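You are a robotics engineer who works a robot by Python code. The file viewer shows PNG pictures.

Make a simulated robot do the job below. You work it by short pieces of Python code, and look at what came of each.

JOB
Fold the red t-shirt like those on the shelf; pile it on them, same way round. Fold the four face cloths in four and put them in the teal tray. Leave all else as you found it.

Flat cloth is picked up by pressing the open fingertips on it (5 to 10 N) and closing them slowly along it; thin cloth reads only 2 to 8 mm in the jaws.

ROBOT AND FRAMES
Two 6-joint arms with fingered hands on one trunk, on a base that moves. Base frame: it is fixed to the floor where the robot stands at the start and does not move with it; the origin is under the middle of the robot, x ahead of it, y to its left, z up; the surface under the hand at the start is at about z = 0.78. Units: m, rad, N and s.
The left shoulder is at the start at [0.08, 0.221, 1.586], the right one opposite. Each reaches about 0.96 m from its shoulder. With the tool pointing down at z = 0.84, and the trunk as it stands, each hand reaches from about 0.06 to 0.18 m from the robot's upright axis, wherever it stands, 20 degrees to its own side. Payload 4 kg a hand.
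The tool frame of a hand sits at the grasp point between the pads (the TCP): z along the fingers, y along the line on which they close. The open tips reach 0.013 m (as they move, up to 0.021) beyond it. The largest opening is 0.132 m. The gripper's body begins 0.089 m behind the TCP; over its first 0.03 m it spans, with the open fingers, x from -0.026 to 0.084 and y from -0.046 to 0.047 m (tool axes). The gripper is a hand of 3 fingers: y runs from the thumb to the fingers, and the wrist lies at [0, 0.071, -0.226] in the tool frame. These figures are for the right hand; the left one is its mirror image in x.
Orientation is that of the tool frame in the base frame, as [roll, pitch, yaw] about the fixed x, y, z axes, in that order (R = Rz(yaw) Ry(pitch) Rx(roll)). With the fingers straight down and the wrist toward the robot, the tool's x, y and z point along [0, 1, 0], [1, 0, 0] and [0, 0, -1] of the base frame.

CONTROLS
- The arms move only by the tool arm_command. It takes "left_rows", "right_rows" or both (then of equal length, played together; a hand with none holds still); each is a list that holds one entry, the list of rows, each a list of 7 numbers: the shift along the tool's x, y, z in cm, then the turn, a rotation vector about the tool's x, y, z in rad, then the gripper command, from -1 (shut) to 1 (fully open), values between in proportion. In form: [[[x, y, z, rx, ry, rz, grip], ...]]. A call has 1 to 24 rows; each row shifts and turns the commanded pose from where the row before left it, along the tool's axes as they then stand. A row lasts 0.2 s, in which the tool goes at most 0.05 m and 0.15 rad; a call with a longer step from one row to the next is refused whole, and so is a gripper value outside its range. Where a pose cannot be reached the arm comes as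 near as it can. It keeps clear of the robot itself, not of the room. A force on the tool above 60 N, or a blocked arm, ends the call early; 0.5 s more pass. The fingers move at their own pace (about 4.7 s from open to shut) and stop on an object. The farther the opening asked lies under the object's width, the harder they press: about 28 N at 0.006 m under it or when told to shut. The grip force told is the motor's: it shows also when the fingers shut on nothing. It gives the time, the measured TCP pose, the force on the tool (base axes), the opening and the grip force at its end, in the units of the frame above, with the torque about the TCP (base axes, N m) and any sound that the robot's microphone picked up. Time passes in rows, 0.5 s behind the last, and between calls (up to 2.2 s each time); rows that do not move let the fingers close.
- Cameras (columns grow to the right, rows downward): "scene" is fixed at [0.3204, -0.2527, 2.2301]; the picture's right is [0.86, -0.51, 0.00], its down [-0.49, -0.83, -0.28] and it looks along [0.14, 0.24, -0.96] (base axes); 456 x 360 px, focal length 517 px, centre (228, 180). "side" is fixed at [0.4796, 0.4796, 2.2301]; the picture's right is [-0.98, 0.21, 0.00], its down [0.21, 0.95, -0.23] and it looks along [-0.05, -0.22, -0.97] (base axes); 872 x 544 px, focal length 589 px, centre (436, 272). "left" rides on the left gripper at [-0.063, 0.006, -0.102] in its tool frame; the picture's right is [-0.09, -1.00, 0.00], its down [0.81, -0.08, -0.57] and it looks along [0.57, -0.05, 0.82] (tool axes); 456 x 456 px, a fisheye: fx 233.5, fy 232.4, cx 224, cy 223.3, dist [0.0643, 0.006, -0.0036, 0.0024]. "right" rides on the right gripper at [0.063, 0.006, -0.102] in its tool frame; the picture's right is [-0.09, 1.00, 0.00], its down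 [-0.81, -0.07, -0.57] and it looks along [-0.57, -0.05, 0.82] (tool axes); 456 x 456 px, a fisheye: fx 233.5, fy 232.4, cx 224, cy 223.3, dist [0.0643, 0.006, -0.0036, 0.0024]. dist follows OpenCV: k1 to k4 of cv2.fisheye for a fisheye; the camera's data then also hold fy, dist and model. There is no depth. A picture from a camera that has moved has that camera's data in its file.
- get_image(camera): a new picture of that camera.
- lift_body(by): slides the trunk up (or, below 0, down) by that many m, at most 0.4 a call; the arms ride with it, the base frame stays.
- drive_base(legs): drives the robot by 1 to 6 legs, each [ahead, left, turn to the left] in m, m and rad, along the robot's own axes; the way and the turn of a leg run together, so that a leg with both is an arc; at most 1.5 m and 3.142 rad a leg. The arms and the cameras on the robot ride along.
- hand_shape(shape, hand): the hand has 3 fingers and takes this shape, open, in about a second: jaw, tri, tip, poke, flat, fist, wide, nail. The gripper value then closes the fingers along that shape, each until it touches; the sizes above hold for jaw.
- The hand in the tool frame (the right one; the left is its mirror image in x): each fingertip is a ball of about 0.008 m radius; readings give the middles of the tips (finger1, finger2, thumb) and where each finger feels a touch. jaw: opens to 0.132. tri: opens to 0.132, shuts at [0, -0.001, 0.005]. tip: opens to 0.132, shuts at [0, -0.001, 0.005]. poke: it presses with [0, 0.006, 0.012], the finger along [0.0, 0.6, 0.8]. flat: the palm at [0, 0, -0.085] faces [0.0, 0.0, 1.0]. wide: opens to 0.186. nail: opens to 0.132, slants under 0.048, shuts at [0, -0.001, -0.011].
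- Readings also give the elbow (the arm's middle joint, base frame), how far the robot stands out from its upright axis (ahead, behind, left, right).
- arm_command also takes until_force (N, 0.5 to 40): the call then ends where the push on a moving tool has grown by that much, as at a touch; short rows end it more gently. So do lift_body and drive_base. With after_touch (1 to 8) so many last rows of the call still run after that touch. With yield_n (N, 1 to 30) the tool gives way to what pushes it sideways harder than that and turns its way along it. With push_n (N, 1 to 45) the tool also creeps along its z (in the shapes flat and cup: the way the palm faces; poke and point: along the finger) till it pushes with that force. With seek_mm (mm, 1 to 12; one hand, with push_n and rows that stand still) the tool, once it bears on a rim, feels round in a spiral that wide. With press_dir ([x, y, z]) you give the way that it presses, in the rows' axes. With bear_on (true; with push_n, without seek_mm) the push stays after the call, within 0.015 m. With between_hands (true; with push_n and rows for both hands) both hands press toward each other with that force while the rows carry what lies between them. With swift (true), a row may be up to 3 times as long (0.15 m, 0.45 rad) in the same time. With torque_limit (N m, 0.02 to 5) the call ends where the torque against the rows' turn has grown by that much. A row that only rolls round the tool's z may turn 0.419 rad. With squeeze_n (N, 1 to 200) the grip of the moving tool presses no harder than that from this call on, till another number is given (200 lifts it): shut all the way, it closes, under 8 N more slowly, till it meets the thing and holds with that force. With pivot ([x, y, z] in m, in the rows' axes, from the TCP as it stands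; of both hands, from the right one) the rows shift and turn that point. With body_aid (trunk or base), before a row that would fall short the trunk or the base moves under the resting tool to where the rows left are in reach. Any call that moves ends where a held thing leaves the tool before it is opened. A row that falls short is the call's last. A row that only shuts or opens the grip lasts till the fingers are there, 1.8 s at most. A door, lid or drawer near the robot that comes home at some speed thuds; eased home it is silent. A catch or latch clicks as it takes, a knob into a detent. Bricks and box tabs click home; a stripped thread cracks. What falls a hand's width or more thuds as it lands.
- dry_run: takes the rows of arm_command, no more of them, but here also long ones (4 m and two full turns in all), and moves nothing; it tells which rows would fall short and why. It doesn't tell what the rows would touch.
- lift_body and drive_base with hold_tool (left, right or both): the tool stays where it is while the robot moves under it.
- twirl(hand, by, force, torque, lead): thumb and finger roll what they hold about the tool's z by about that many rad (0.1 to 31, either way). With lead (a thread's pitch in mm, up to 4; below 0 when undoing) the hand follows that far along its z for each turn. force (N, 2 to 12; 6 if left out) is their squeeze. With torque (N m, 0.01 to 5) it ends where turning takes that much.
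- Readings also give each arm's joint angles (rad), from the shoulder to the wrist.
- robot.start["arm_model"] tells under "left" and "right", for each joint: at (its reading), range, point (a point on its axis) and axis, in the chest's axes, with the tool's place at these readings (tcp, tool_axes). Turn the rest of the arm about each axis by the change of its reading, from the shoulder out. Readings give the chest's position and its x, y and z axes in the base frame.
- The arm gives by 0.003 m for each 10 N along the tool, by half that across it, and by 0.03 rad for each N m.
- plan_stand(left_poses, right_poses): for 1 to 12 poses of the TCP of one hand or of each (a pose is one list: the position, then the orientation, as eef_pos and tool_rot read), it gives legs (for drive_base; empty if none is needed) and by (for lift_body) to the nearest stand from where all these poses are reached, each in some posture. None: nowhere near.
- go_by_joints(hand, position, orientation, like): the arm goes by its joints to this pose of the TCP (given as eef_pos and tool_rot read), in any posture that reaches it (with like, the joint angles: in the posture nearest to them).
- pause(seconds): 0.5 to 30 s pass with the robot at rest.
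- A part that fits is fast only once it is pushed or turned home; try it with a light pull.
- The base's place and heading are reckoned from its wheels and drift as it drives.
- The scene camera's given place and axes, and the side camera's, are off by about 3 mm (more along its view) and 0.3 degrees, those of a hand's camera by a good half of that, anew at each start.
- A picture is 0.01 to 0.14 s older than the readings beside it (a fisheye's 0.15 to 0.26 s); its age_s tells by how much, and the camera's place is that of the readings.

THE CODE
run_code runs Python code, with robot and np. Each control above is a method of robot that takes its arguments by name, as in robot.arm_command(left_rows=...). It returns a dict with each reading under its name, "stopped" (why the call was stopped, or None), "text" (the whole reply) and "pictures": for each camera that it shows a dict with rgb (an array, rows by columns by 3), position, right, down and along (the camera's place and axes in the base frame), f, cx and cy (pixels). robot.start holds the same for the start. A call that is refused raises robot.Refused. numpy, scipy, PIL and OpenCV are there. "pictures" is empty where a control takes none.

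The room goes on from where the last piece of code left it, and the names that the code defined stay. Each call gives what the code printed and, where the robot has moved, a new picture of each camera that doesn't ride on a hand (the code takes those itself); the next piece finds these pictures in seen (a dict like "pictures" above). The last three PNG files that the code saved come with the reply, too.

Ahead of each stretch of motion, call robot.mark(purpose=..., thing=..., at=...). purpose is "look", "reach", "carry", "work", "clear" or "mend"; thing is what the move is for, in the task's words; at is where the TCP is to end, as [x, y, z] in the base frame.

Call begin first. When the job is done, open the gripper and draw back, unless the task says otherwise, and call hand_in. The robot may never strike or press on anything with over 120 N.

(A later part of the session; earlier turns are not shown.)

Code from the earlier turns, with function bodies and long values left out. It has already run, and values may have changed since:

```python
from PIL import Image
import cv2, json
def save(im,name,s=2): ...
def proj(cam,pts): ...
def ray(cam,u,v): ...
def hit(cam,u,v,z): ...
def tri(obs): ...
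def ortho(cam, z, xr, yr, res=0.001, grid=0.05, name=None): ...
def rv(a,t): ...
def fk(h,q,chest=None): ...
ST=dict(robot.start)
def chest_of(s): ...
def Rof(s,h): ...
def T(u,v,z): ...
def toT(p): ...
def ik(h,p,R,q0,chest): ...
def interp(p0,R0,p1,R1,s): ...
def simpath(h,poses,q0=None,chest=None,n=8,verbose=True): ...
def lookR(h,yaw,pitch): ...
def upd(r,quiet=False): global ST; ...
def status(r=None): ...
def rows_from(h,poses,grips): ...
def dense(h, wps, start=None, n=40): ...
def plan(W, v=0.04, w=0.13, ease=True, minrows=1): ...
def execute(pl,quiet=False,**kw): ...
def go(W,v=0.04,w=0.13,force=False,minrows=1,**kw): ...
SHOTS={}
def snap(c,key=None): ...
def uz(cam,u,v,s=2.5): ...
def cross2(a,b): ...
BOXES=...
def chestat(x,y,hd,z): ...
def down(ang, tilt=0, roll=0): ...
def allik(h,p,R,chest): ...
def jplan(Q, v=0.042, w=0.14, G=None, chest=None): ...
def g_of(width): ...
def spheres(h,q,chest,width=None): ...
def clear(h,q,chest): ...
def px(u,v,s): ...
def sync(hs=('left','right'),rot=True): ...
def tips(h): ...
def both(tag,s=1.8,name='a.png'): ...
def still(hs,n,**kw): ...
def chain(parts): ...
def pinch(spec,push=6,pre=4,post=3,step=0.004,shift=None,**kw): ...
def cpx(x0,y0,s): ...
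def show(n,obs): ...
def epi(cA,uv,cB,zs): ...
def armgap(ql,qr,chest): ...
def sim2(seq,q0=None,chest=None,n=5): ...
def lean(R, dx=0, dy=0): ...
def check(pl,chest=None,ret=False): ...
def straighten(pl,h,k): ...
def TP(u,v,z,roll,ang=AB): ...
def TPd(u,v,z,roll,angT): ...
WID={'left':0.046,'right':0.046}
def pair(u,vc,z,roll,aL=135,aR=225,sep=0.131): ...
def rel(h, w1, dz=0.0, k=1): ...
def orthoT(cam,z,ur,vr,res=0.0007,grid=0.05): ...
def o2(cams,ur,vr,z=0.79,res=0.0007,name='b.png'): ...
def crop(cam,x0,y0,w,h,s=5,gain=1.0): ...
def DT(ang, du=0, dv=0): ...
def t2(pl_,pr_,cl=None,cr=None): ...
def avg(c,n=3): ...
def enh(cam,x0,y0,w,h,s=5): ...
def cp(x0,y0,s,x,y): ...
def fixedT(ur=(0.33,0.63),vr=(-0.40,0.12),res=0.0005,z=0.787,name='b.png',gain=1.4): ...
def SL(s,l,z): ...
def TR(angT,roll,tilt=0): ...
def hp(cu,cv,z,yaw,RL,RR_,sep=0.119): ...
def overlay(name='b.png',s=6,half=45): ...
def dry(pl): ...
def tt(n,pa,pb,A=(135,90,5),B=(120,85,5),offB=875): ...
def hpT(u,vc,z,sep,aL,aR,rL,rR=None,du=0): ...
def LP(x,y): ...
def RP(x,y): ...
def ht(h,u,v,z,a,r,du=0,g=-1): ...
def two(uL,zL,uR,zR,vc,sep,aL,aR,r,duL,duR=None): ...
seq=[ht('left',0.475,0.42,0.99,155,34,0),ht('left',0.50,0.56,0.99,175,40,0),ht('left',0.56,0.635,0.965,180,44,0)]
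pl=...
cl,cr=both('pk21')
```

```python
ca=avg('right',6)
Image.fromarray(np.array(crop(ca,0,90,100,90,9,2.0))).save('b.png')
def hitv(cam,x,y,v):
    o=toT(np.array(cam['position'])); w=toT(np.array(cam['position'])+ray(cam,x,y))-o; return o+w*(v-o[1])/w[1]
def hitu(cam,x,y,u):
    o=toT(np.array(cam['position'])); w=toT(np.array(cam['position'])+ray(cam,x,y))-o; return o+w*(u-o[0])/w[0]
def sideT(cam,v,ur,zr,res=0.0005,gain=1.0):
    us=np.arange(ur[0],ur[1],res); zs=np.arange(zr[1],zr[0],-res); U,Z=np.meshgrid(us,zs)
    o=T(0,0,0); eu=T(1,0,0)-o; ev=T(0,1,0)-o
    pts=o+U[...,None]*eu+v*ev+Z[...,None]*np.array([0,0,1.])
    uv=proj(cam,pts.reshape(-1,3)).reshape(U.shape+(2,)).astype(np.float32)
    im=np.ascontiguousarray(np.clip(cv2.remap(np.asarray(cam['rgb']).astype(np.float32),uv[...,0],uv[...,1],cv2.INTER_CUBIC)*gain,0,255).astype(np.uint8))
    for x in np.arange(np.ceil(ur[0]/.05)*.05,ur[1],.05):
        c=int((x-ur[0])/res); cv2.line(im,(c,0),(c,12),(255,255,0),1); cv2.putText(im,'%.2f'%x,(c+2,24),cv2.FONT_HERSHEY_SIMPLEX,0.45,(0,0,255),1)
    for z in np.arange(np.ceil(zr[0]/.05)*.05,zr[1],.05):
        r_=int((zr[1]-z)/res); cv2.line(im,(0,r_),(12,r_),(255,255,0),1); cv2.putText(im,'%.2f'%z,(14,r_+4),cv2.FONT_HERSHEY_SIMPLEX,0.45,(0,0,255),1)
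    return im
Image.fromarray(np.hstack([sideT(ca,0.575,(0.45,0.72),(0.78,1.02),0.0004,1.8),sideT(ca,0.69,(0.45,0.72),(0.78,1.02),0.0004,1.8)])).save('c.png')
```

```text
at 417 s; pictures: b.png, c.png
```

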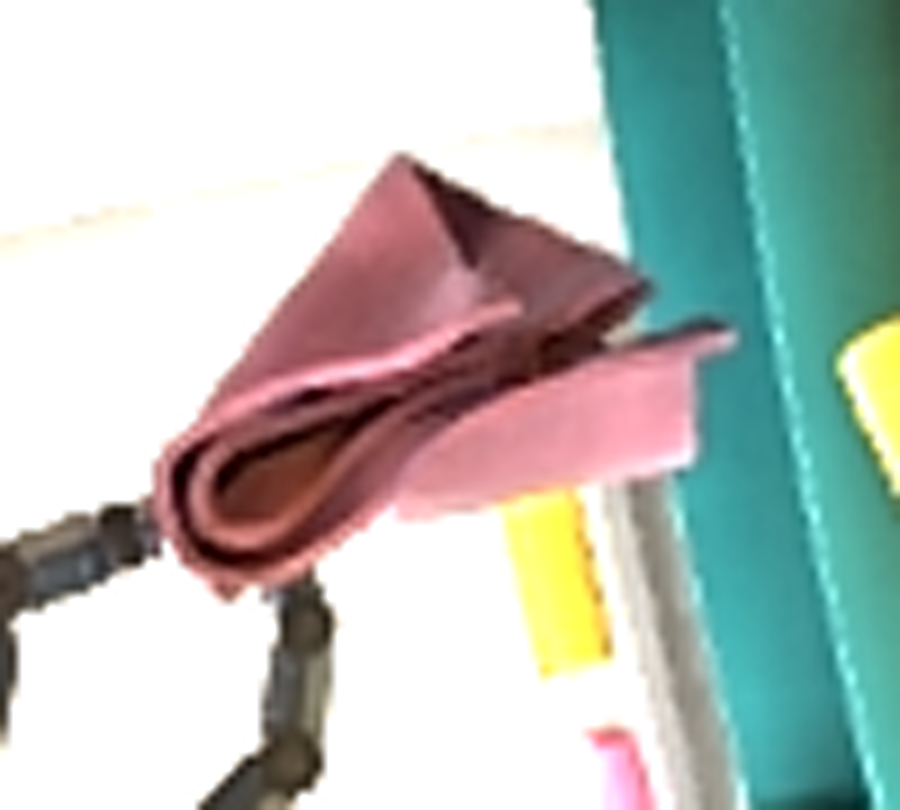

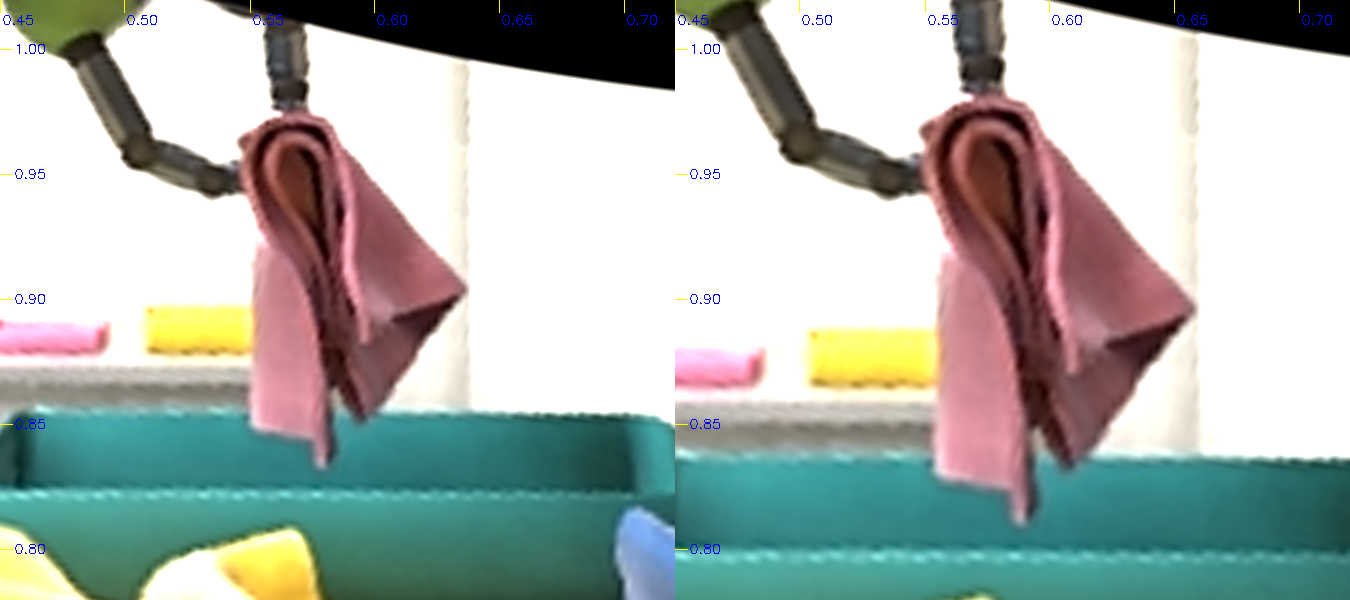

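```python
BOXES.pop('tray',None)
BOXES.update({'trayN':([0.43,0.533,0],[0.44,0.737,0.832]),'trayF':([0.757,0.533,0],[0.768,0.737,0.832]),'trayR':([0.43,0.533,0],[0.768,0.542,0.832]),'trayL':([0.43,0.729,0],[0.768,0.737,0.832])})
X=0.738
seq=[ht('left',0.66,0.636,0.945,180,46,0),ht('left',X-0.025,0.636,0.92,180,46,0),ht('left',X-0.035,0.636,0.895,180,45,0),ht('left',X-0.068,0.636,0.86,180,42,0),ht('left',X-0.095,0.636,0.825,180,36,0)]
pl=plan({'left':seq},v=0.016,w=0.1); ok=check(pl)
if ok and dry(pl): r=execute(pl)
cl,cr=both('pk22')
ca=avg('right',4)
Image.fromarray(np.hstack([sideT(ca,0.575,(0.52,0.79),(0.76,1.0),0.0004,1.8),orthoT(cl,0.795,(0.54,0.78),(0.52,0.76),0.0004)])).save('c.png')
```

```text
check left 19 rows err 0.0000 marg 0.84 jump 0.08 (0.054, 'wrist', 'shelf1') [ 0.62  0.44  1.09  1.22 -0.67  1.82] max row 1.6 cm 0.037
  arm gap (0.272, 'upper', 'upper')
dry: ['every row is in reach']
t=421.1 stopped=None chest z 1.341
  left [0.7306 0.5311 0.822 ] T [0.643 0.634 0.822] dcmd [-0.3 -1.6 -3. ] drot 0.005 F [-0.7, -3.4, -1.1] w 0.0158 gf 27.9 (0.057, 'cam', 'trayL')
  right [0.4994 0.0258 0.8672] T [0.49  0.1   0.867] dcmd [-0.   0.2 -2.8] drot 0.006 F [1.5, -0.6, 2.6] w 0.0335 gf 0.0 (0.124, 'palm', 'table')
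at 421 s; pictures: scene, side, a.png, c.png
```

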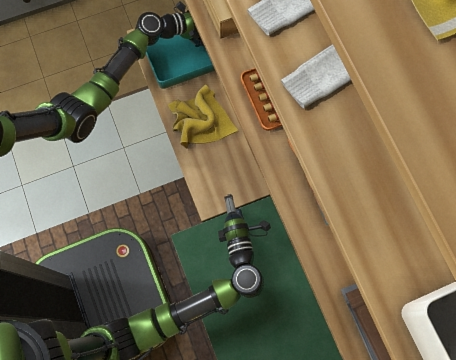

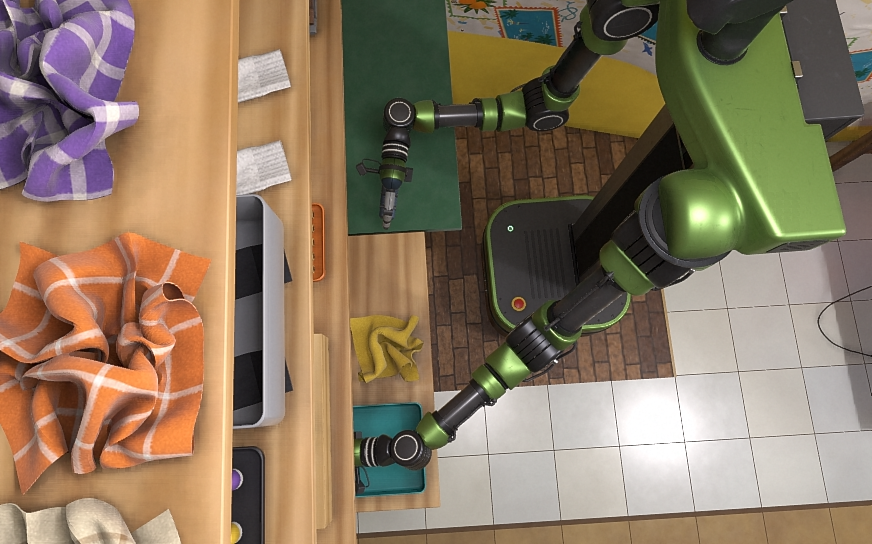

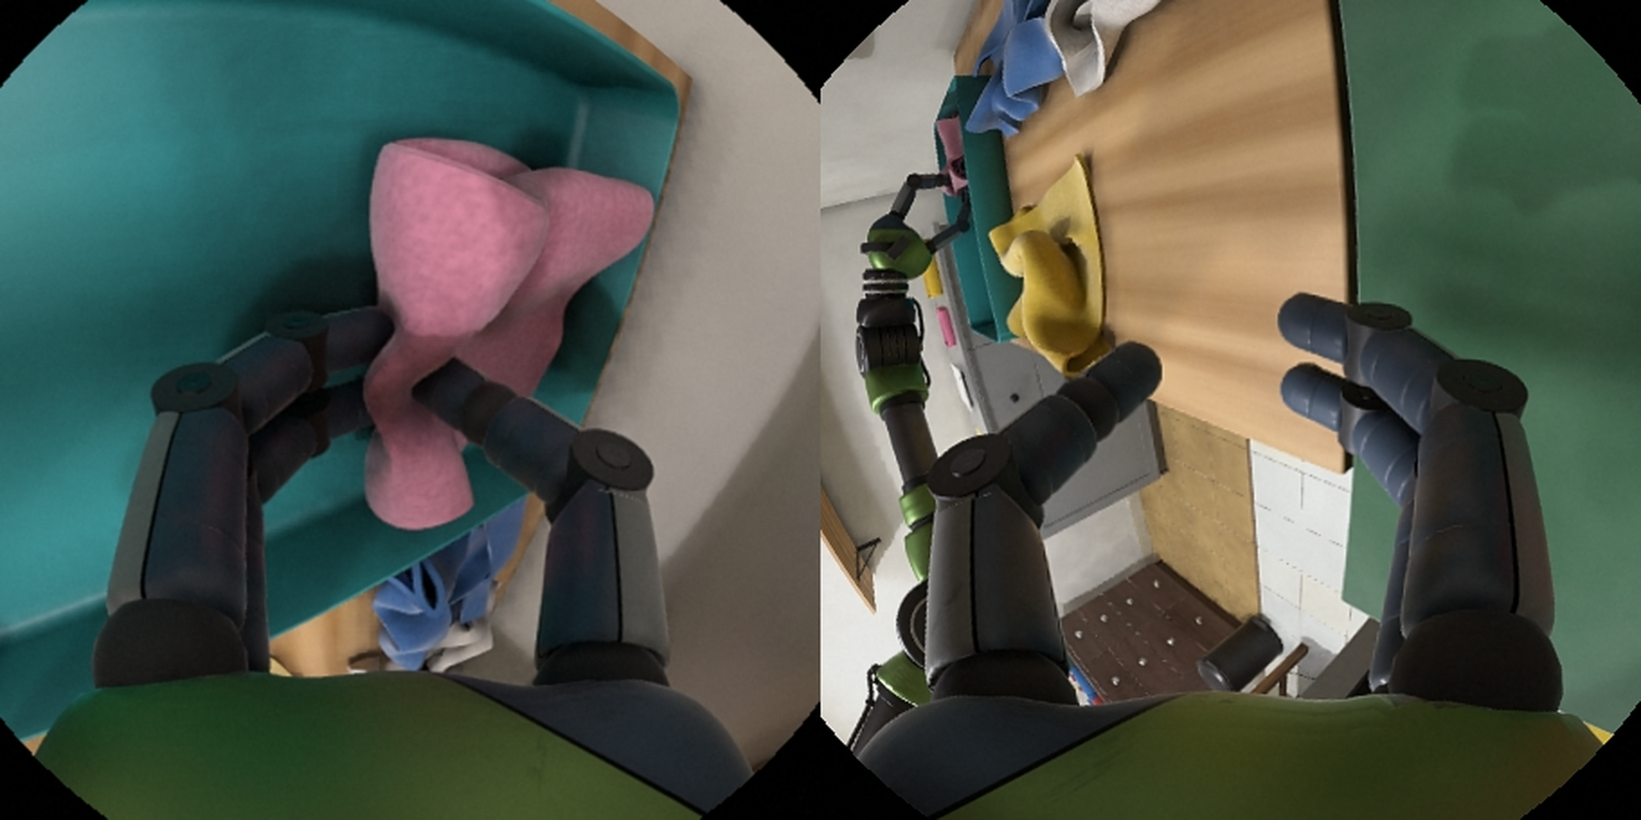

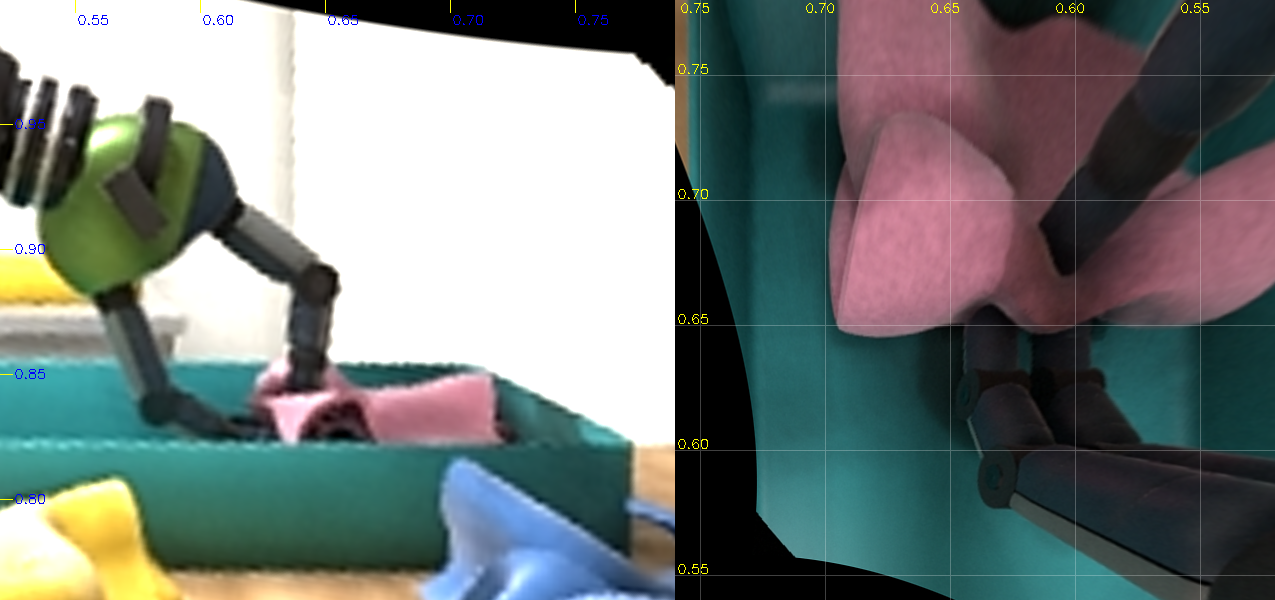

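```python
robot.mark(purpose='clear',thing='pink face cloth',at=[float(x) for x in T(0.59,0.636,0.90)])
W1={'left':[rel('left',0.05,dz=0.0,k=-0.8)]}
p1,R1,g1=W1['left'][0]; WID['left']=0.05
W2={'left':[(p1+T(-0.03,0,0.008)-T(0,0,0),R1,g_of(0.055)),ht('left',0.605,0.636,0.885,180,30,0,g_of(0.055)),ht('left',0.60,0.63,0.91,180,28,0,g_of(0.055))]}
pl=chain([(W1,dict(v=0.01,w=0.1,minrows=7)),(W2,dict(v=0.018,w=0.1))])
if check(pl): r=execute(pl)
cl,cr=both('pk23')
Image.fromarray(orthoT(cl,0.80,(0.54,0.80),(0.50,0.76),0.0004)).save('c.png')
```

```text
check left 14 rows err 0.0000 marg 0.66 jump 0.11 (0.059, 'tip', 'trayF') [ 0.64  0.39  1.49  0.77 -0.95  2.34] max row 1.8 cm 0.038
  arm gap (0.272, 'upper', 'upper')
t=424.4 stopped=None chest z 1.341
  left [0.6871 0.5317 0.9077] T [0.6   0.628 0.908] dcmd [-0.4 -1.5 -2.3] drot 0.005 F [-1.1, -2.6, -1.8] w 0.0544 gf 0.1 (0.062, 'wrist', 'shelf1')
  right [0.4994 0.0257 0.8672] T [0.49  0.1   0.867] dcmd [-0.   0.1 -2.8] drot 0.005 F [1.5, -0.3, 2.5] w 0.0335 gf 0.0 (0.124, 'palm', 'table')
at 424 s; pictures: scene, side, a.png, c.png
```

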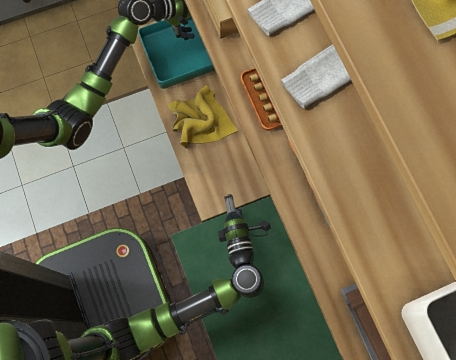

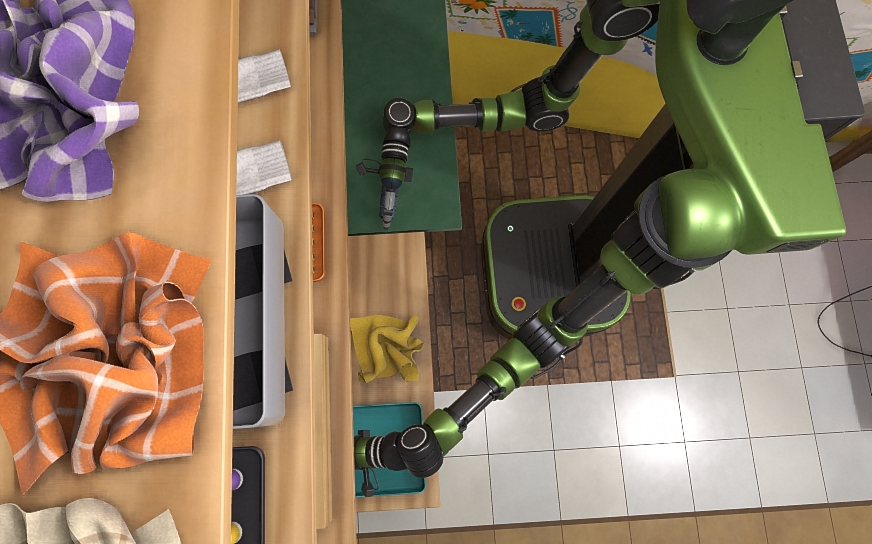

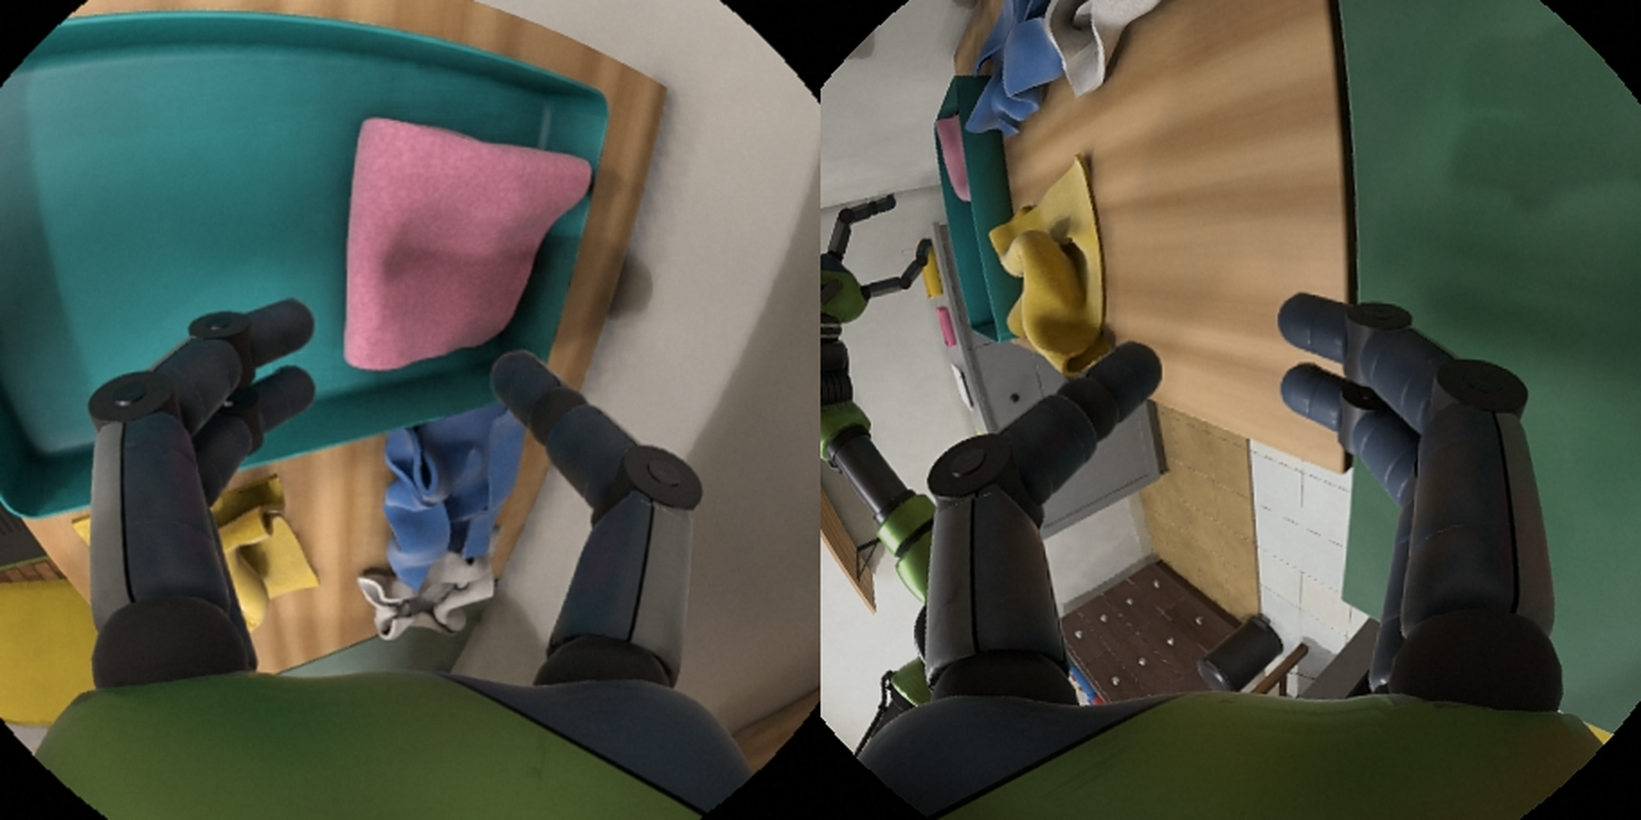

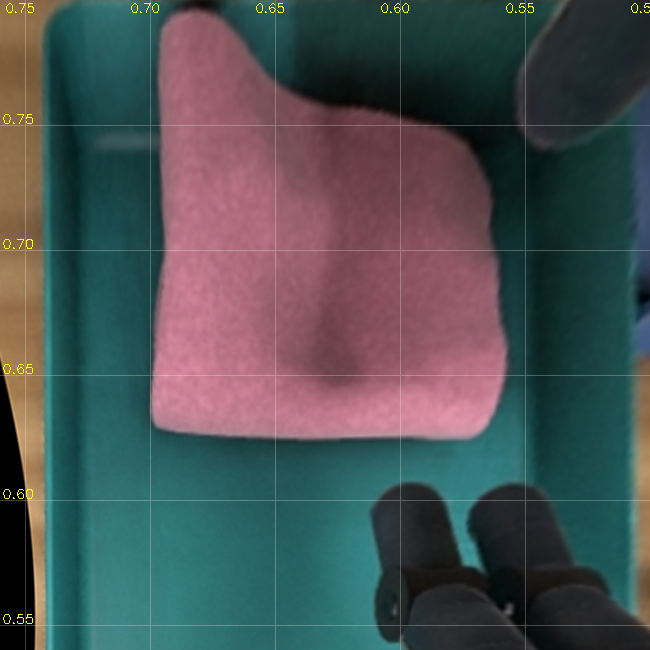

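```python
ca=avg('right',4)
print(toT(tri([(cl,*LP(580,160)),(cr,*RP(938,120))])[0]))
Image.fromarray(sideT(ca,0.68,(0.55,0.82),(0.76,0.92),0.0003,1.8)).save('a.png')
ims=[]
for k in ['Lpk10','Lpk19','Lpk6']:
    ims.append(orthoT(SHOTS[k],0.79,(0.39,0.64),(0.28,0.53),0.0005))
Image.fromarray(np.hstack(ims)).save('b.png')
s=avg('side',6); s2=avg('scene',6)
Image.fromarray(np.clip(np.hstack([orthoT(s,0.795,(0.39,0.64),(0.27,0.52),0.0004),orthoT(s2,0.795,(0.39,0.64),(0.27,0.52),0.0004)]).astype(float)*1.3,0,255).astype(np.uint8)).save('c.png')
```

```text
[0.75410603 0.69426782 0.82635415]
at 424 s; pictures: a.png, b.png, c.png
```

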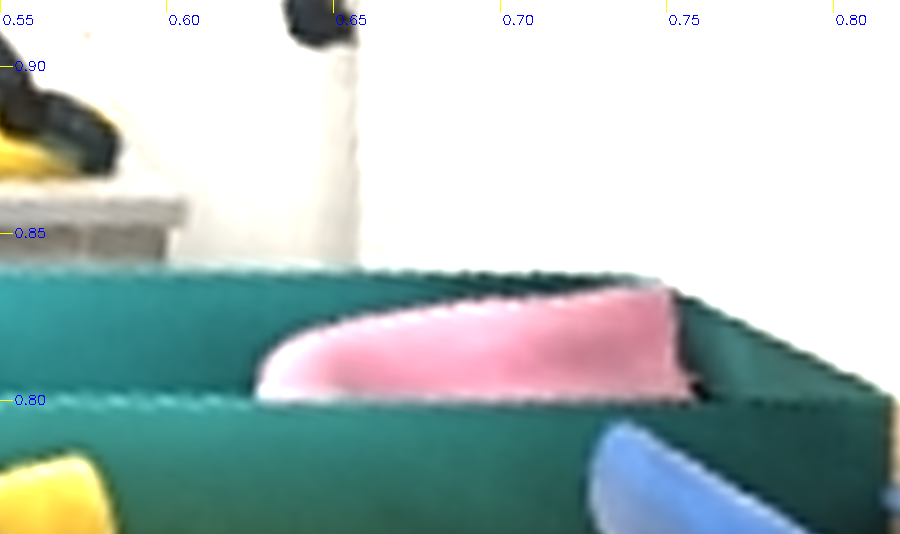

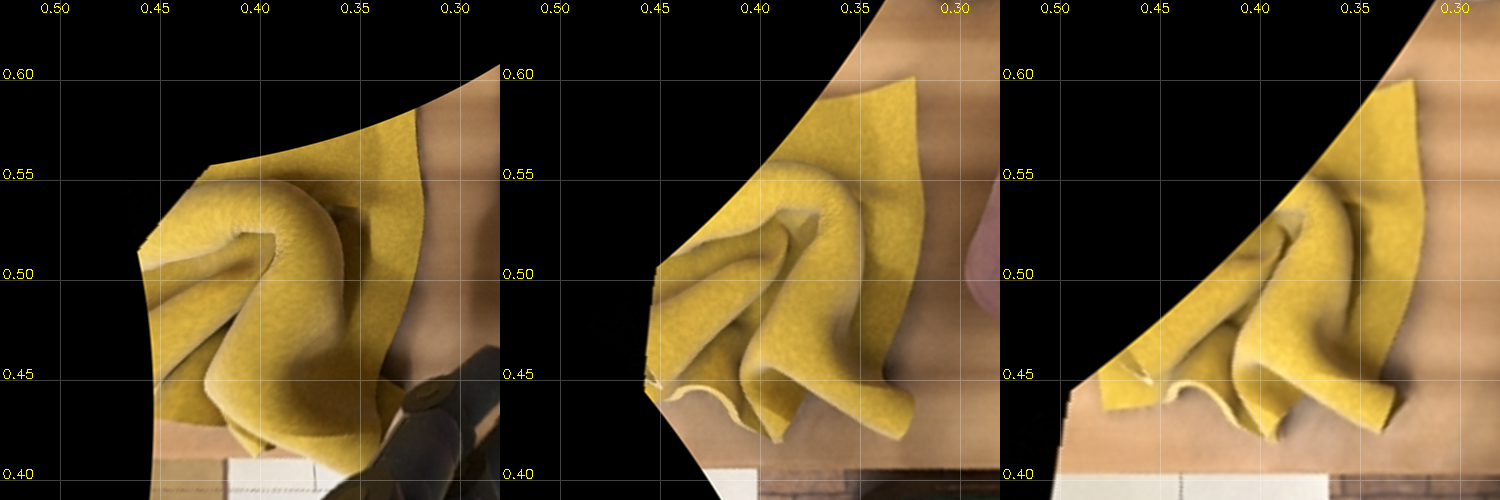

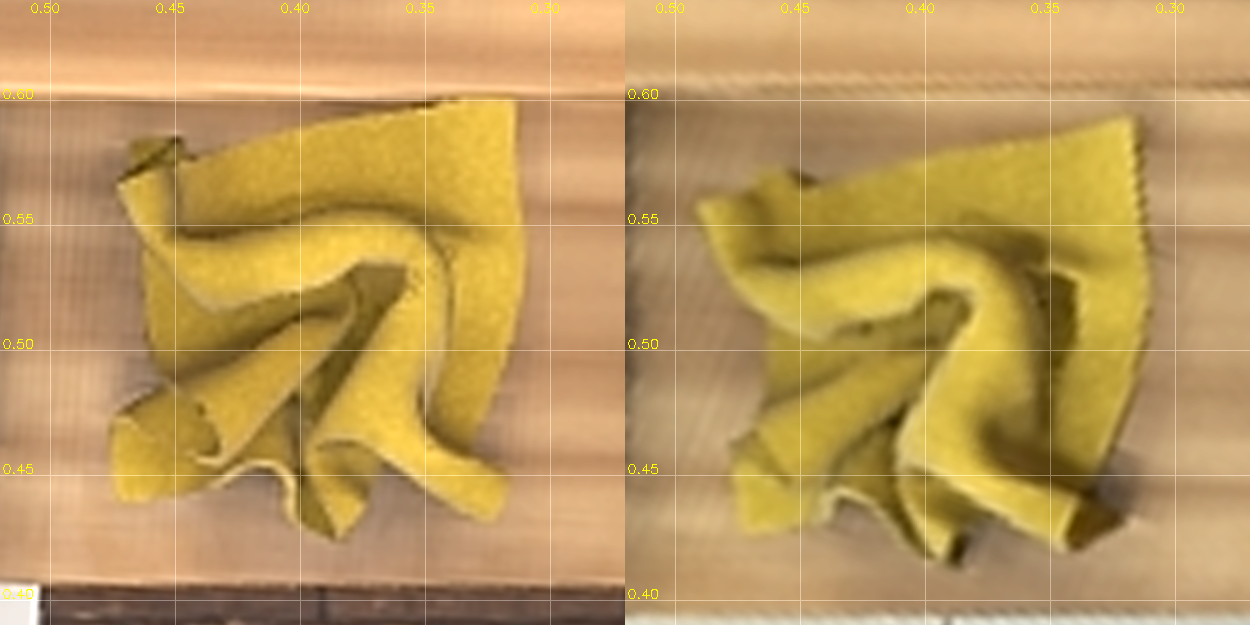

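```python
print(ST['chest position'],ST.get('chest axes'),[k for k in ST.keys()])
hd=-0.127
leg=rv([0,0,1],-hd)@(T(0,0.19,0)-T(0,0,0)); print(leg)
robot.mark(purpose='reach',thing='yellow face cloth',at=[float(x) for x in T(0.49,0.29,0.867)])
r=robot.drive_base(legs=[[float(leg[0]),float(leg[1]),0.0]],hold_tool='left'); upd(r); sync(); status()
print(toT(np.array(ST['chest position'])))
cl,cr=both('y0')
```

```text
[-0.0336, 0.0977, 1.3413] [[0.9914, -0.1307, -0.0023], [0.1307, 0.9914, -0.0009], [0.0024, 0.0005, 1.0]] ['stopped', 'text', 'time_s', 'left_eef_pos', 'left_tool_rot', 'left_force', 'left_wrist_torque', 'left_gripper_width', 'left_grip_force', 'left_shape', 'left_fingertips', 'left_joint angles', 'left_elbow', 'right_eef_pos', 'right_tool_rot', 'right_force', 'right_wrist_torque', 'right_gripper_width', 'right_grip_force', 'right_shape', 'right_fingertips', 'right_joint angles', 'right_elbow', 'trunk travel left (down, up)', 'robot x, y, heading', 'stands out', 'chest position', 'chest axes', 'pictures', 'arm_model', "left joints allow a turn about the tool's z of", "right joints allow a turn about the tool's z of", 'left_mean force', 'right_mean force', 'right_touch', 'stopped in row 7 (left hand)', 'left_touch', 'right hand out of reach, approached as far as the arm can', 'stopped in row 8 (left hand)', 'stopped in row 7 (right hand)']
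[0.00438829 0.18994932 0.        ]
t=429.0 stopped=None chest z 1.341
  left [0.6913 0.5394 0.9082] T [0.603 0.637 0.908] dcmd [ 3.8  6.2 -1.8] drot 0.009 F [-1.1, -2.3, -1.7] w 0.0544 gf 0.1 (0.061, 'wrist', 'shelf1')
  right [0.5313 0.2215 0.8673] T [0.492 0.298 0.867] dcmd [ 31.9 195.9  -2.7] drot 0.006 F [1.8, 0.2, 2.6] w 0.0335 gf 0.0 (0.124, 'palm', 'table2')
t=429.0 stopped=None chest z 1.341
  left [0.6913 0.5394 0.9082] T [0.603 0.637 0.908] dcmd [0. 0. 0.] drot 0.000 F [-1.1, -2.3, -1.7] w 0.0544 gf 0.1 (0.061, 'wrist', 'shelf1')
  right [0.5313 0.2215 0.8673] T [0.492 0.298 0.867] dcmd [0. 0. 0.] drot 0.000 F [1.8, 0.2, 2.6] w 0.0335 gf 0.0 (0.124, 'palm', 'table2')
[-0.04578801  0.29072184  1.3413    ]
at 429 s; pictures: scene, side, a.png
```

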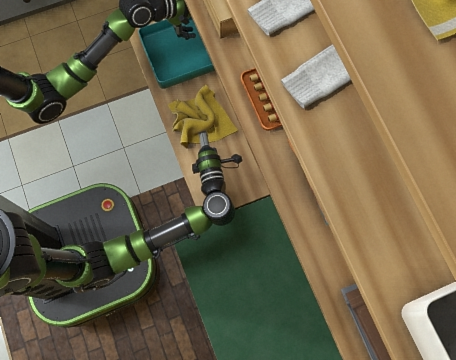

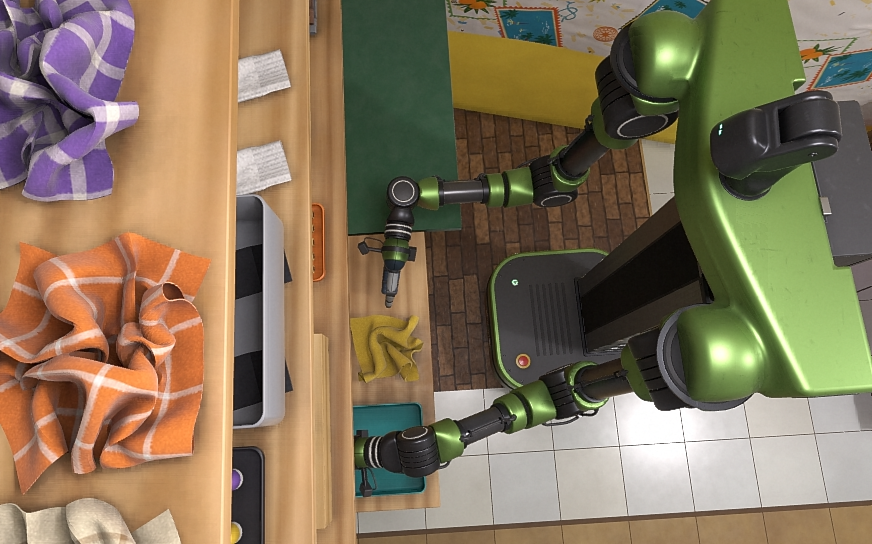

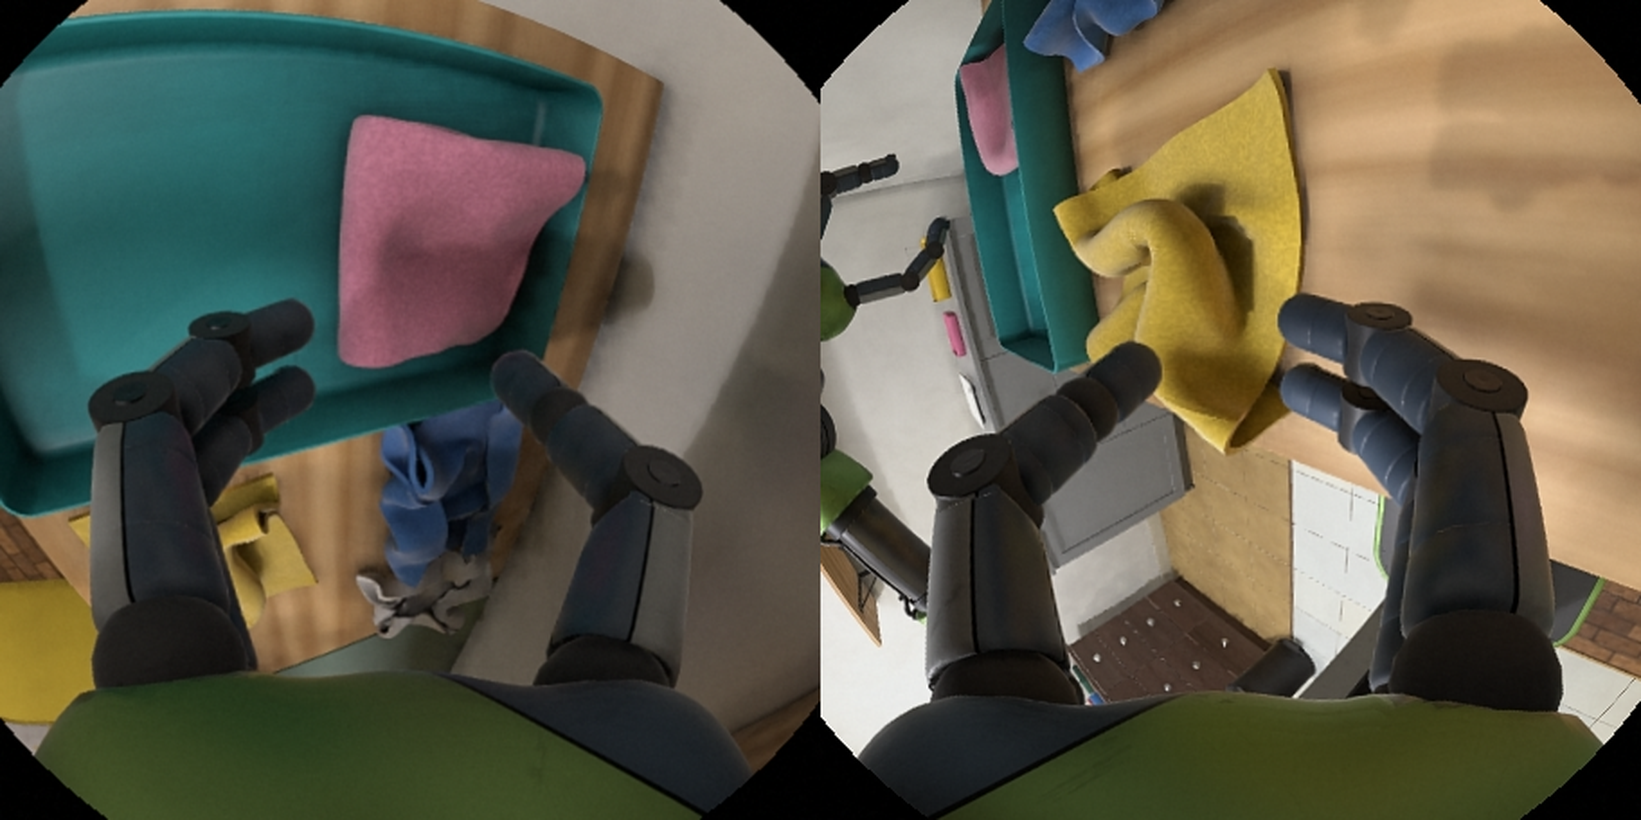

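```python
print(toT(hit(cr,*RP(1275,68),0.783)), toT(hit(cl,*LP(660,82),0.78)), toT(hit(SHOTS['Lpk23'],*LP(665,88),0.78)))
WID['left']=0.04
W={'left':[ht('left',0.52,0.57,0.90,165,18,0,g_of(0.04)),ht('left',0.45,0.495,0.865,140,8,0,g_of(0.03))],
   'right':[ht('right',0.47,0.30,0.865,258,32,-4,g_of(0.033)),ht('right',0.445,0.30,0.86,252,18,0,g_of(0.033))]}
robot.mark(purpose='reach',thing='yellow face cloth',at=[float(x) for x in W['left'][-1][0]])
r=go(W,v=0.03,w=0.11)
cl,cr=both('y1')
o2([cl,cr],(0.39,0.64),(0.29,0.55),z=0.785,res=0.0004)
```

```text
[0.60637936 0.33836425 0.783     ] [0.88976007 0.78346978 0.78      ] [0.89484286 0.7739284  0.78      ]
check left 9 rows err 0.0000 marg 0.26 jump 0.09 (0.015, 'tip', 'trayN') [ 0.12 -0.04  2.06  0.59 -1.41  2.4 ] max row 2.9 cm 0.108
check right 9 rows err 0.0000 marg 0.64 jump 0.09 (0.109, 'wrist', 'shelf1') [-0.24  0.02  1.91  0.83 -1.33  2.2 ] max row 0.6 cm 0.070
  arm gap (0.105, 'fing', 'fing')
t=432.1 stopped=None chest z 1.341
  left [0.5197 0.4229 0.8641] T [0.451 0.496 0.864] dcmd [ 0.7  0.8 -0.9] drot 0.006 F [-1.0, -0.9, -0.2] w 0.0288 gf 0.1 (0.015, 'tip', 'trayR')
  right [0.4854 0.2301 0.8605] T [0.446 0.3   0.86 ] dcmd [0.5 0.  0.5] drot 0.004 F [1.4, 0.1, 1.3] w 0.0331 gf 0.0 (0.109, 'wrist', 'shelf1')
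at 432 s; pictures: scene, side, a.png, b.png
```

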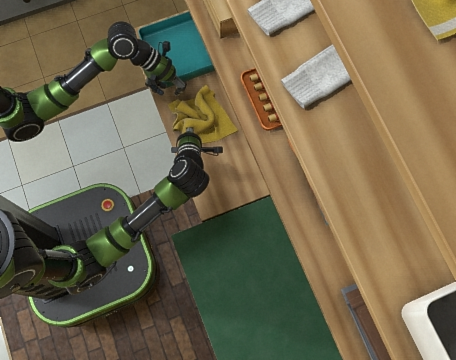

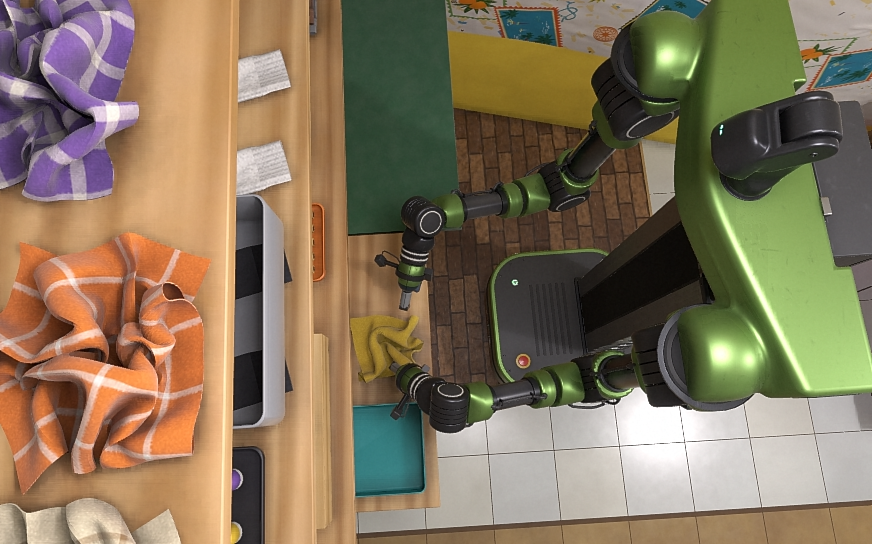

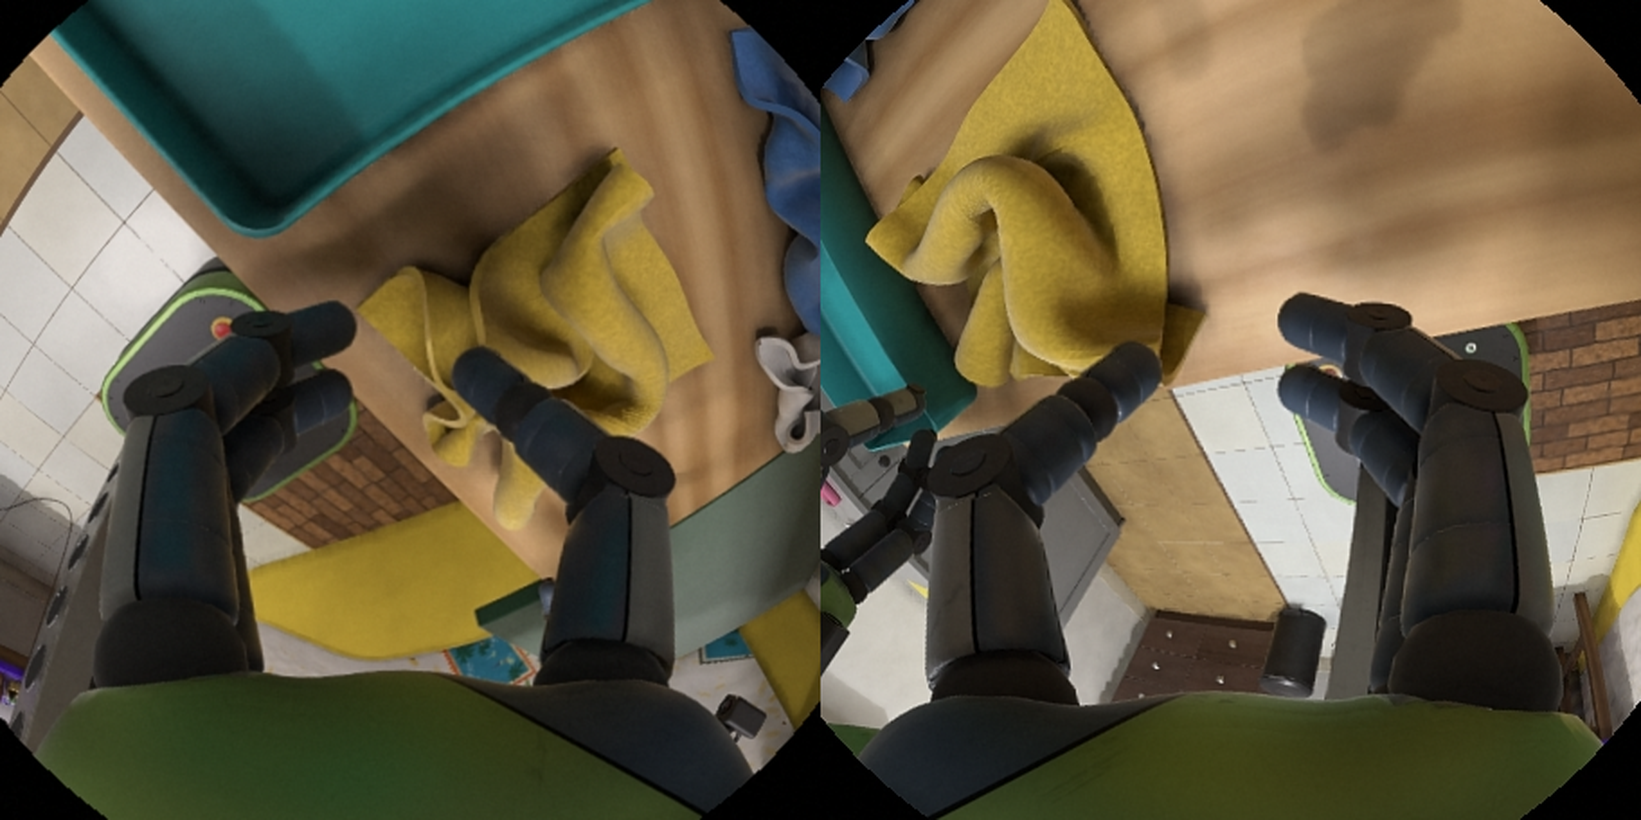

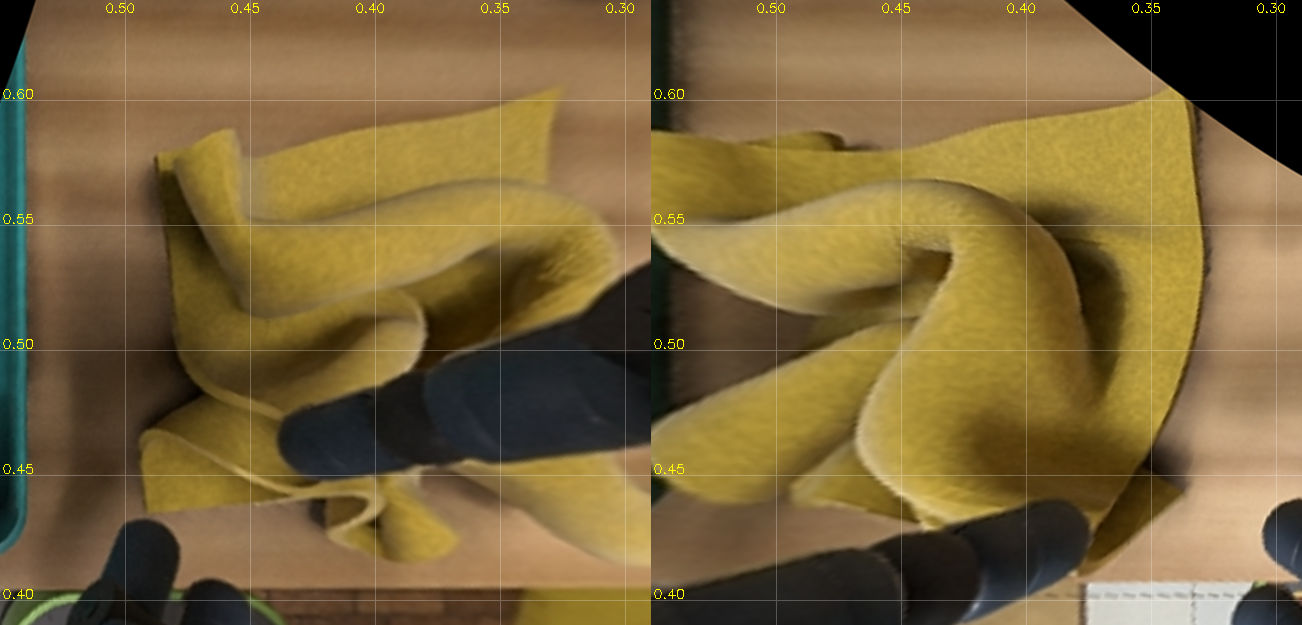

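```python
for k in ['trayN','trayF','trayR','trayL']:
    lo,hi=BOXES[k]; BOXES[k]=([lo[0],lo[1]+0.009,lo[2]],[hi[0],hi[1]+0.009,hi[2]])
WID['left']=0.022
W={'left':[ht('left',0.443,0.485,0.83,136,4,0,g_of(0.021)),ht('left',0.443,0.484,0.802,135,3,0,g_of(0.021))]}
robot.mark(purpose='reach',thing='yellow face cloth',at=[float(x) for x in W['left'][-1][0]])
r=go(W,v=0.016,w=0.08); print([np.round(toT(t),3) for t in tips('left')])
cl,cr=both('y2')
```

```text
check left 6 rows err 0.0000 marg 0.52 jump 0.03 (0.014, 'fing', 'trayR') [ 0.06 -0.05  1.9   0.56 -1.35  2.3 ] max row 1.3 cm 0.035
  arm gap (0.095, 'fing', 'tip')
t=433.8 stopped=None chest z 1.341
  left [0.511  0.4126 0.8016] T [0.444 0.484 0.802] dcmd [ 0.6  0.3 -0.4] drot 0.005 F [-0.8, -0.9, 0.3] w 0.0209 gf 0.0 (0.013, 'fing', 'trayR')
  right [0.4854 0.2301 0.8604] T [0.446 0.3   0.86 ] dcmd [0.5 0.  0.4] drot 0.004 F [1.3, 0.1, 1.1] w 0.0331 gf 0.1 (0.109, 'wrist', 'shelf1')
[array([0.44 , 0.505, 0.796]), array([0.423, 0.488, 0.796]), array([0.457, 0.471, 0.799])]
at 434 s; pictures: scene, side, a.png
```

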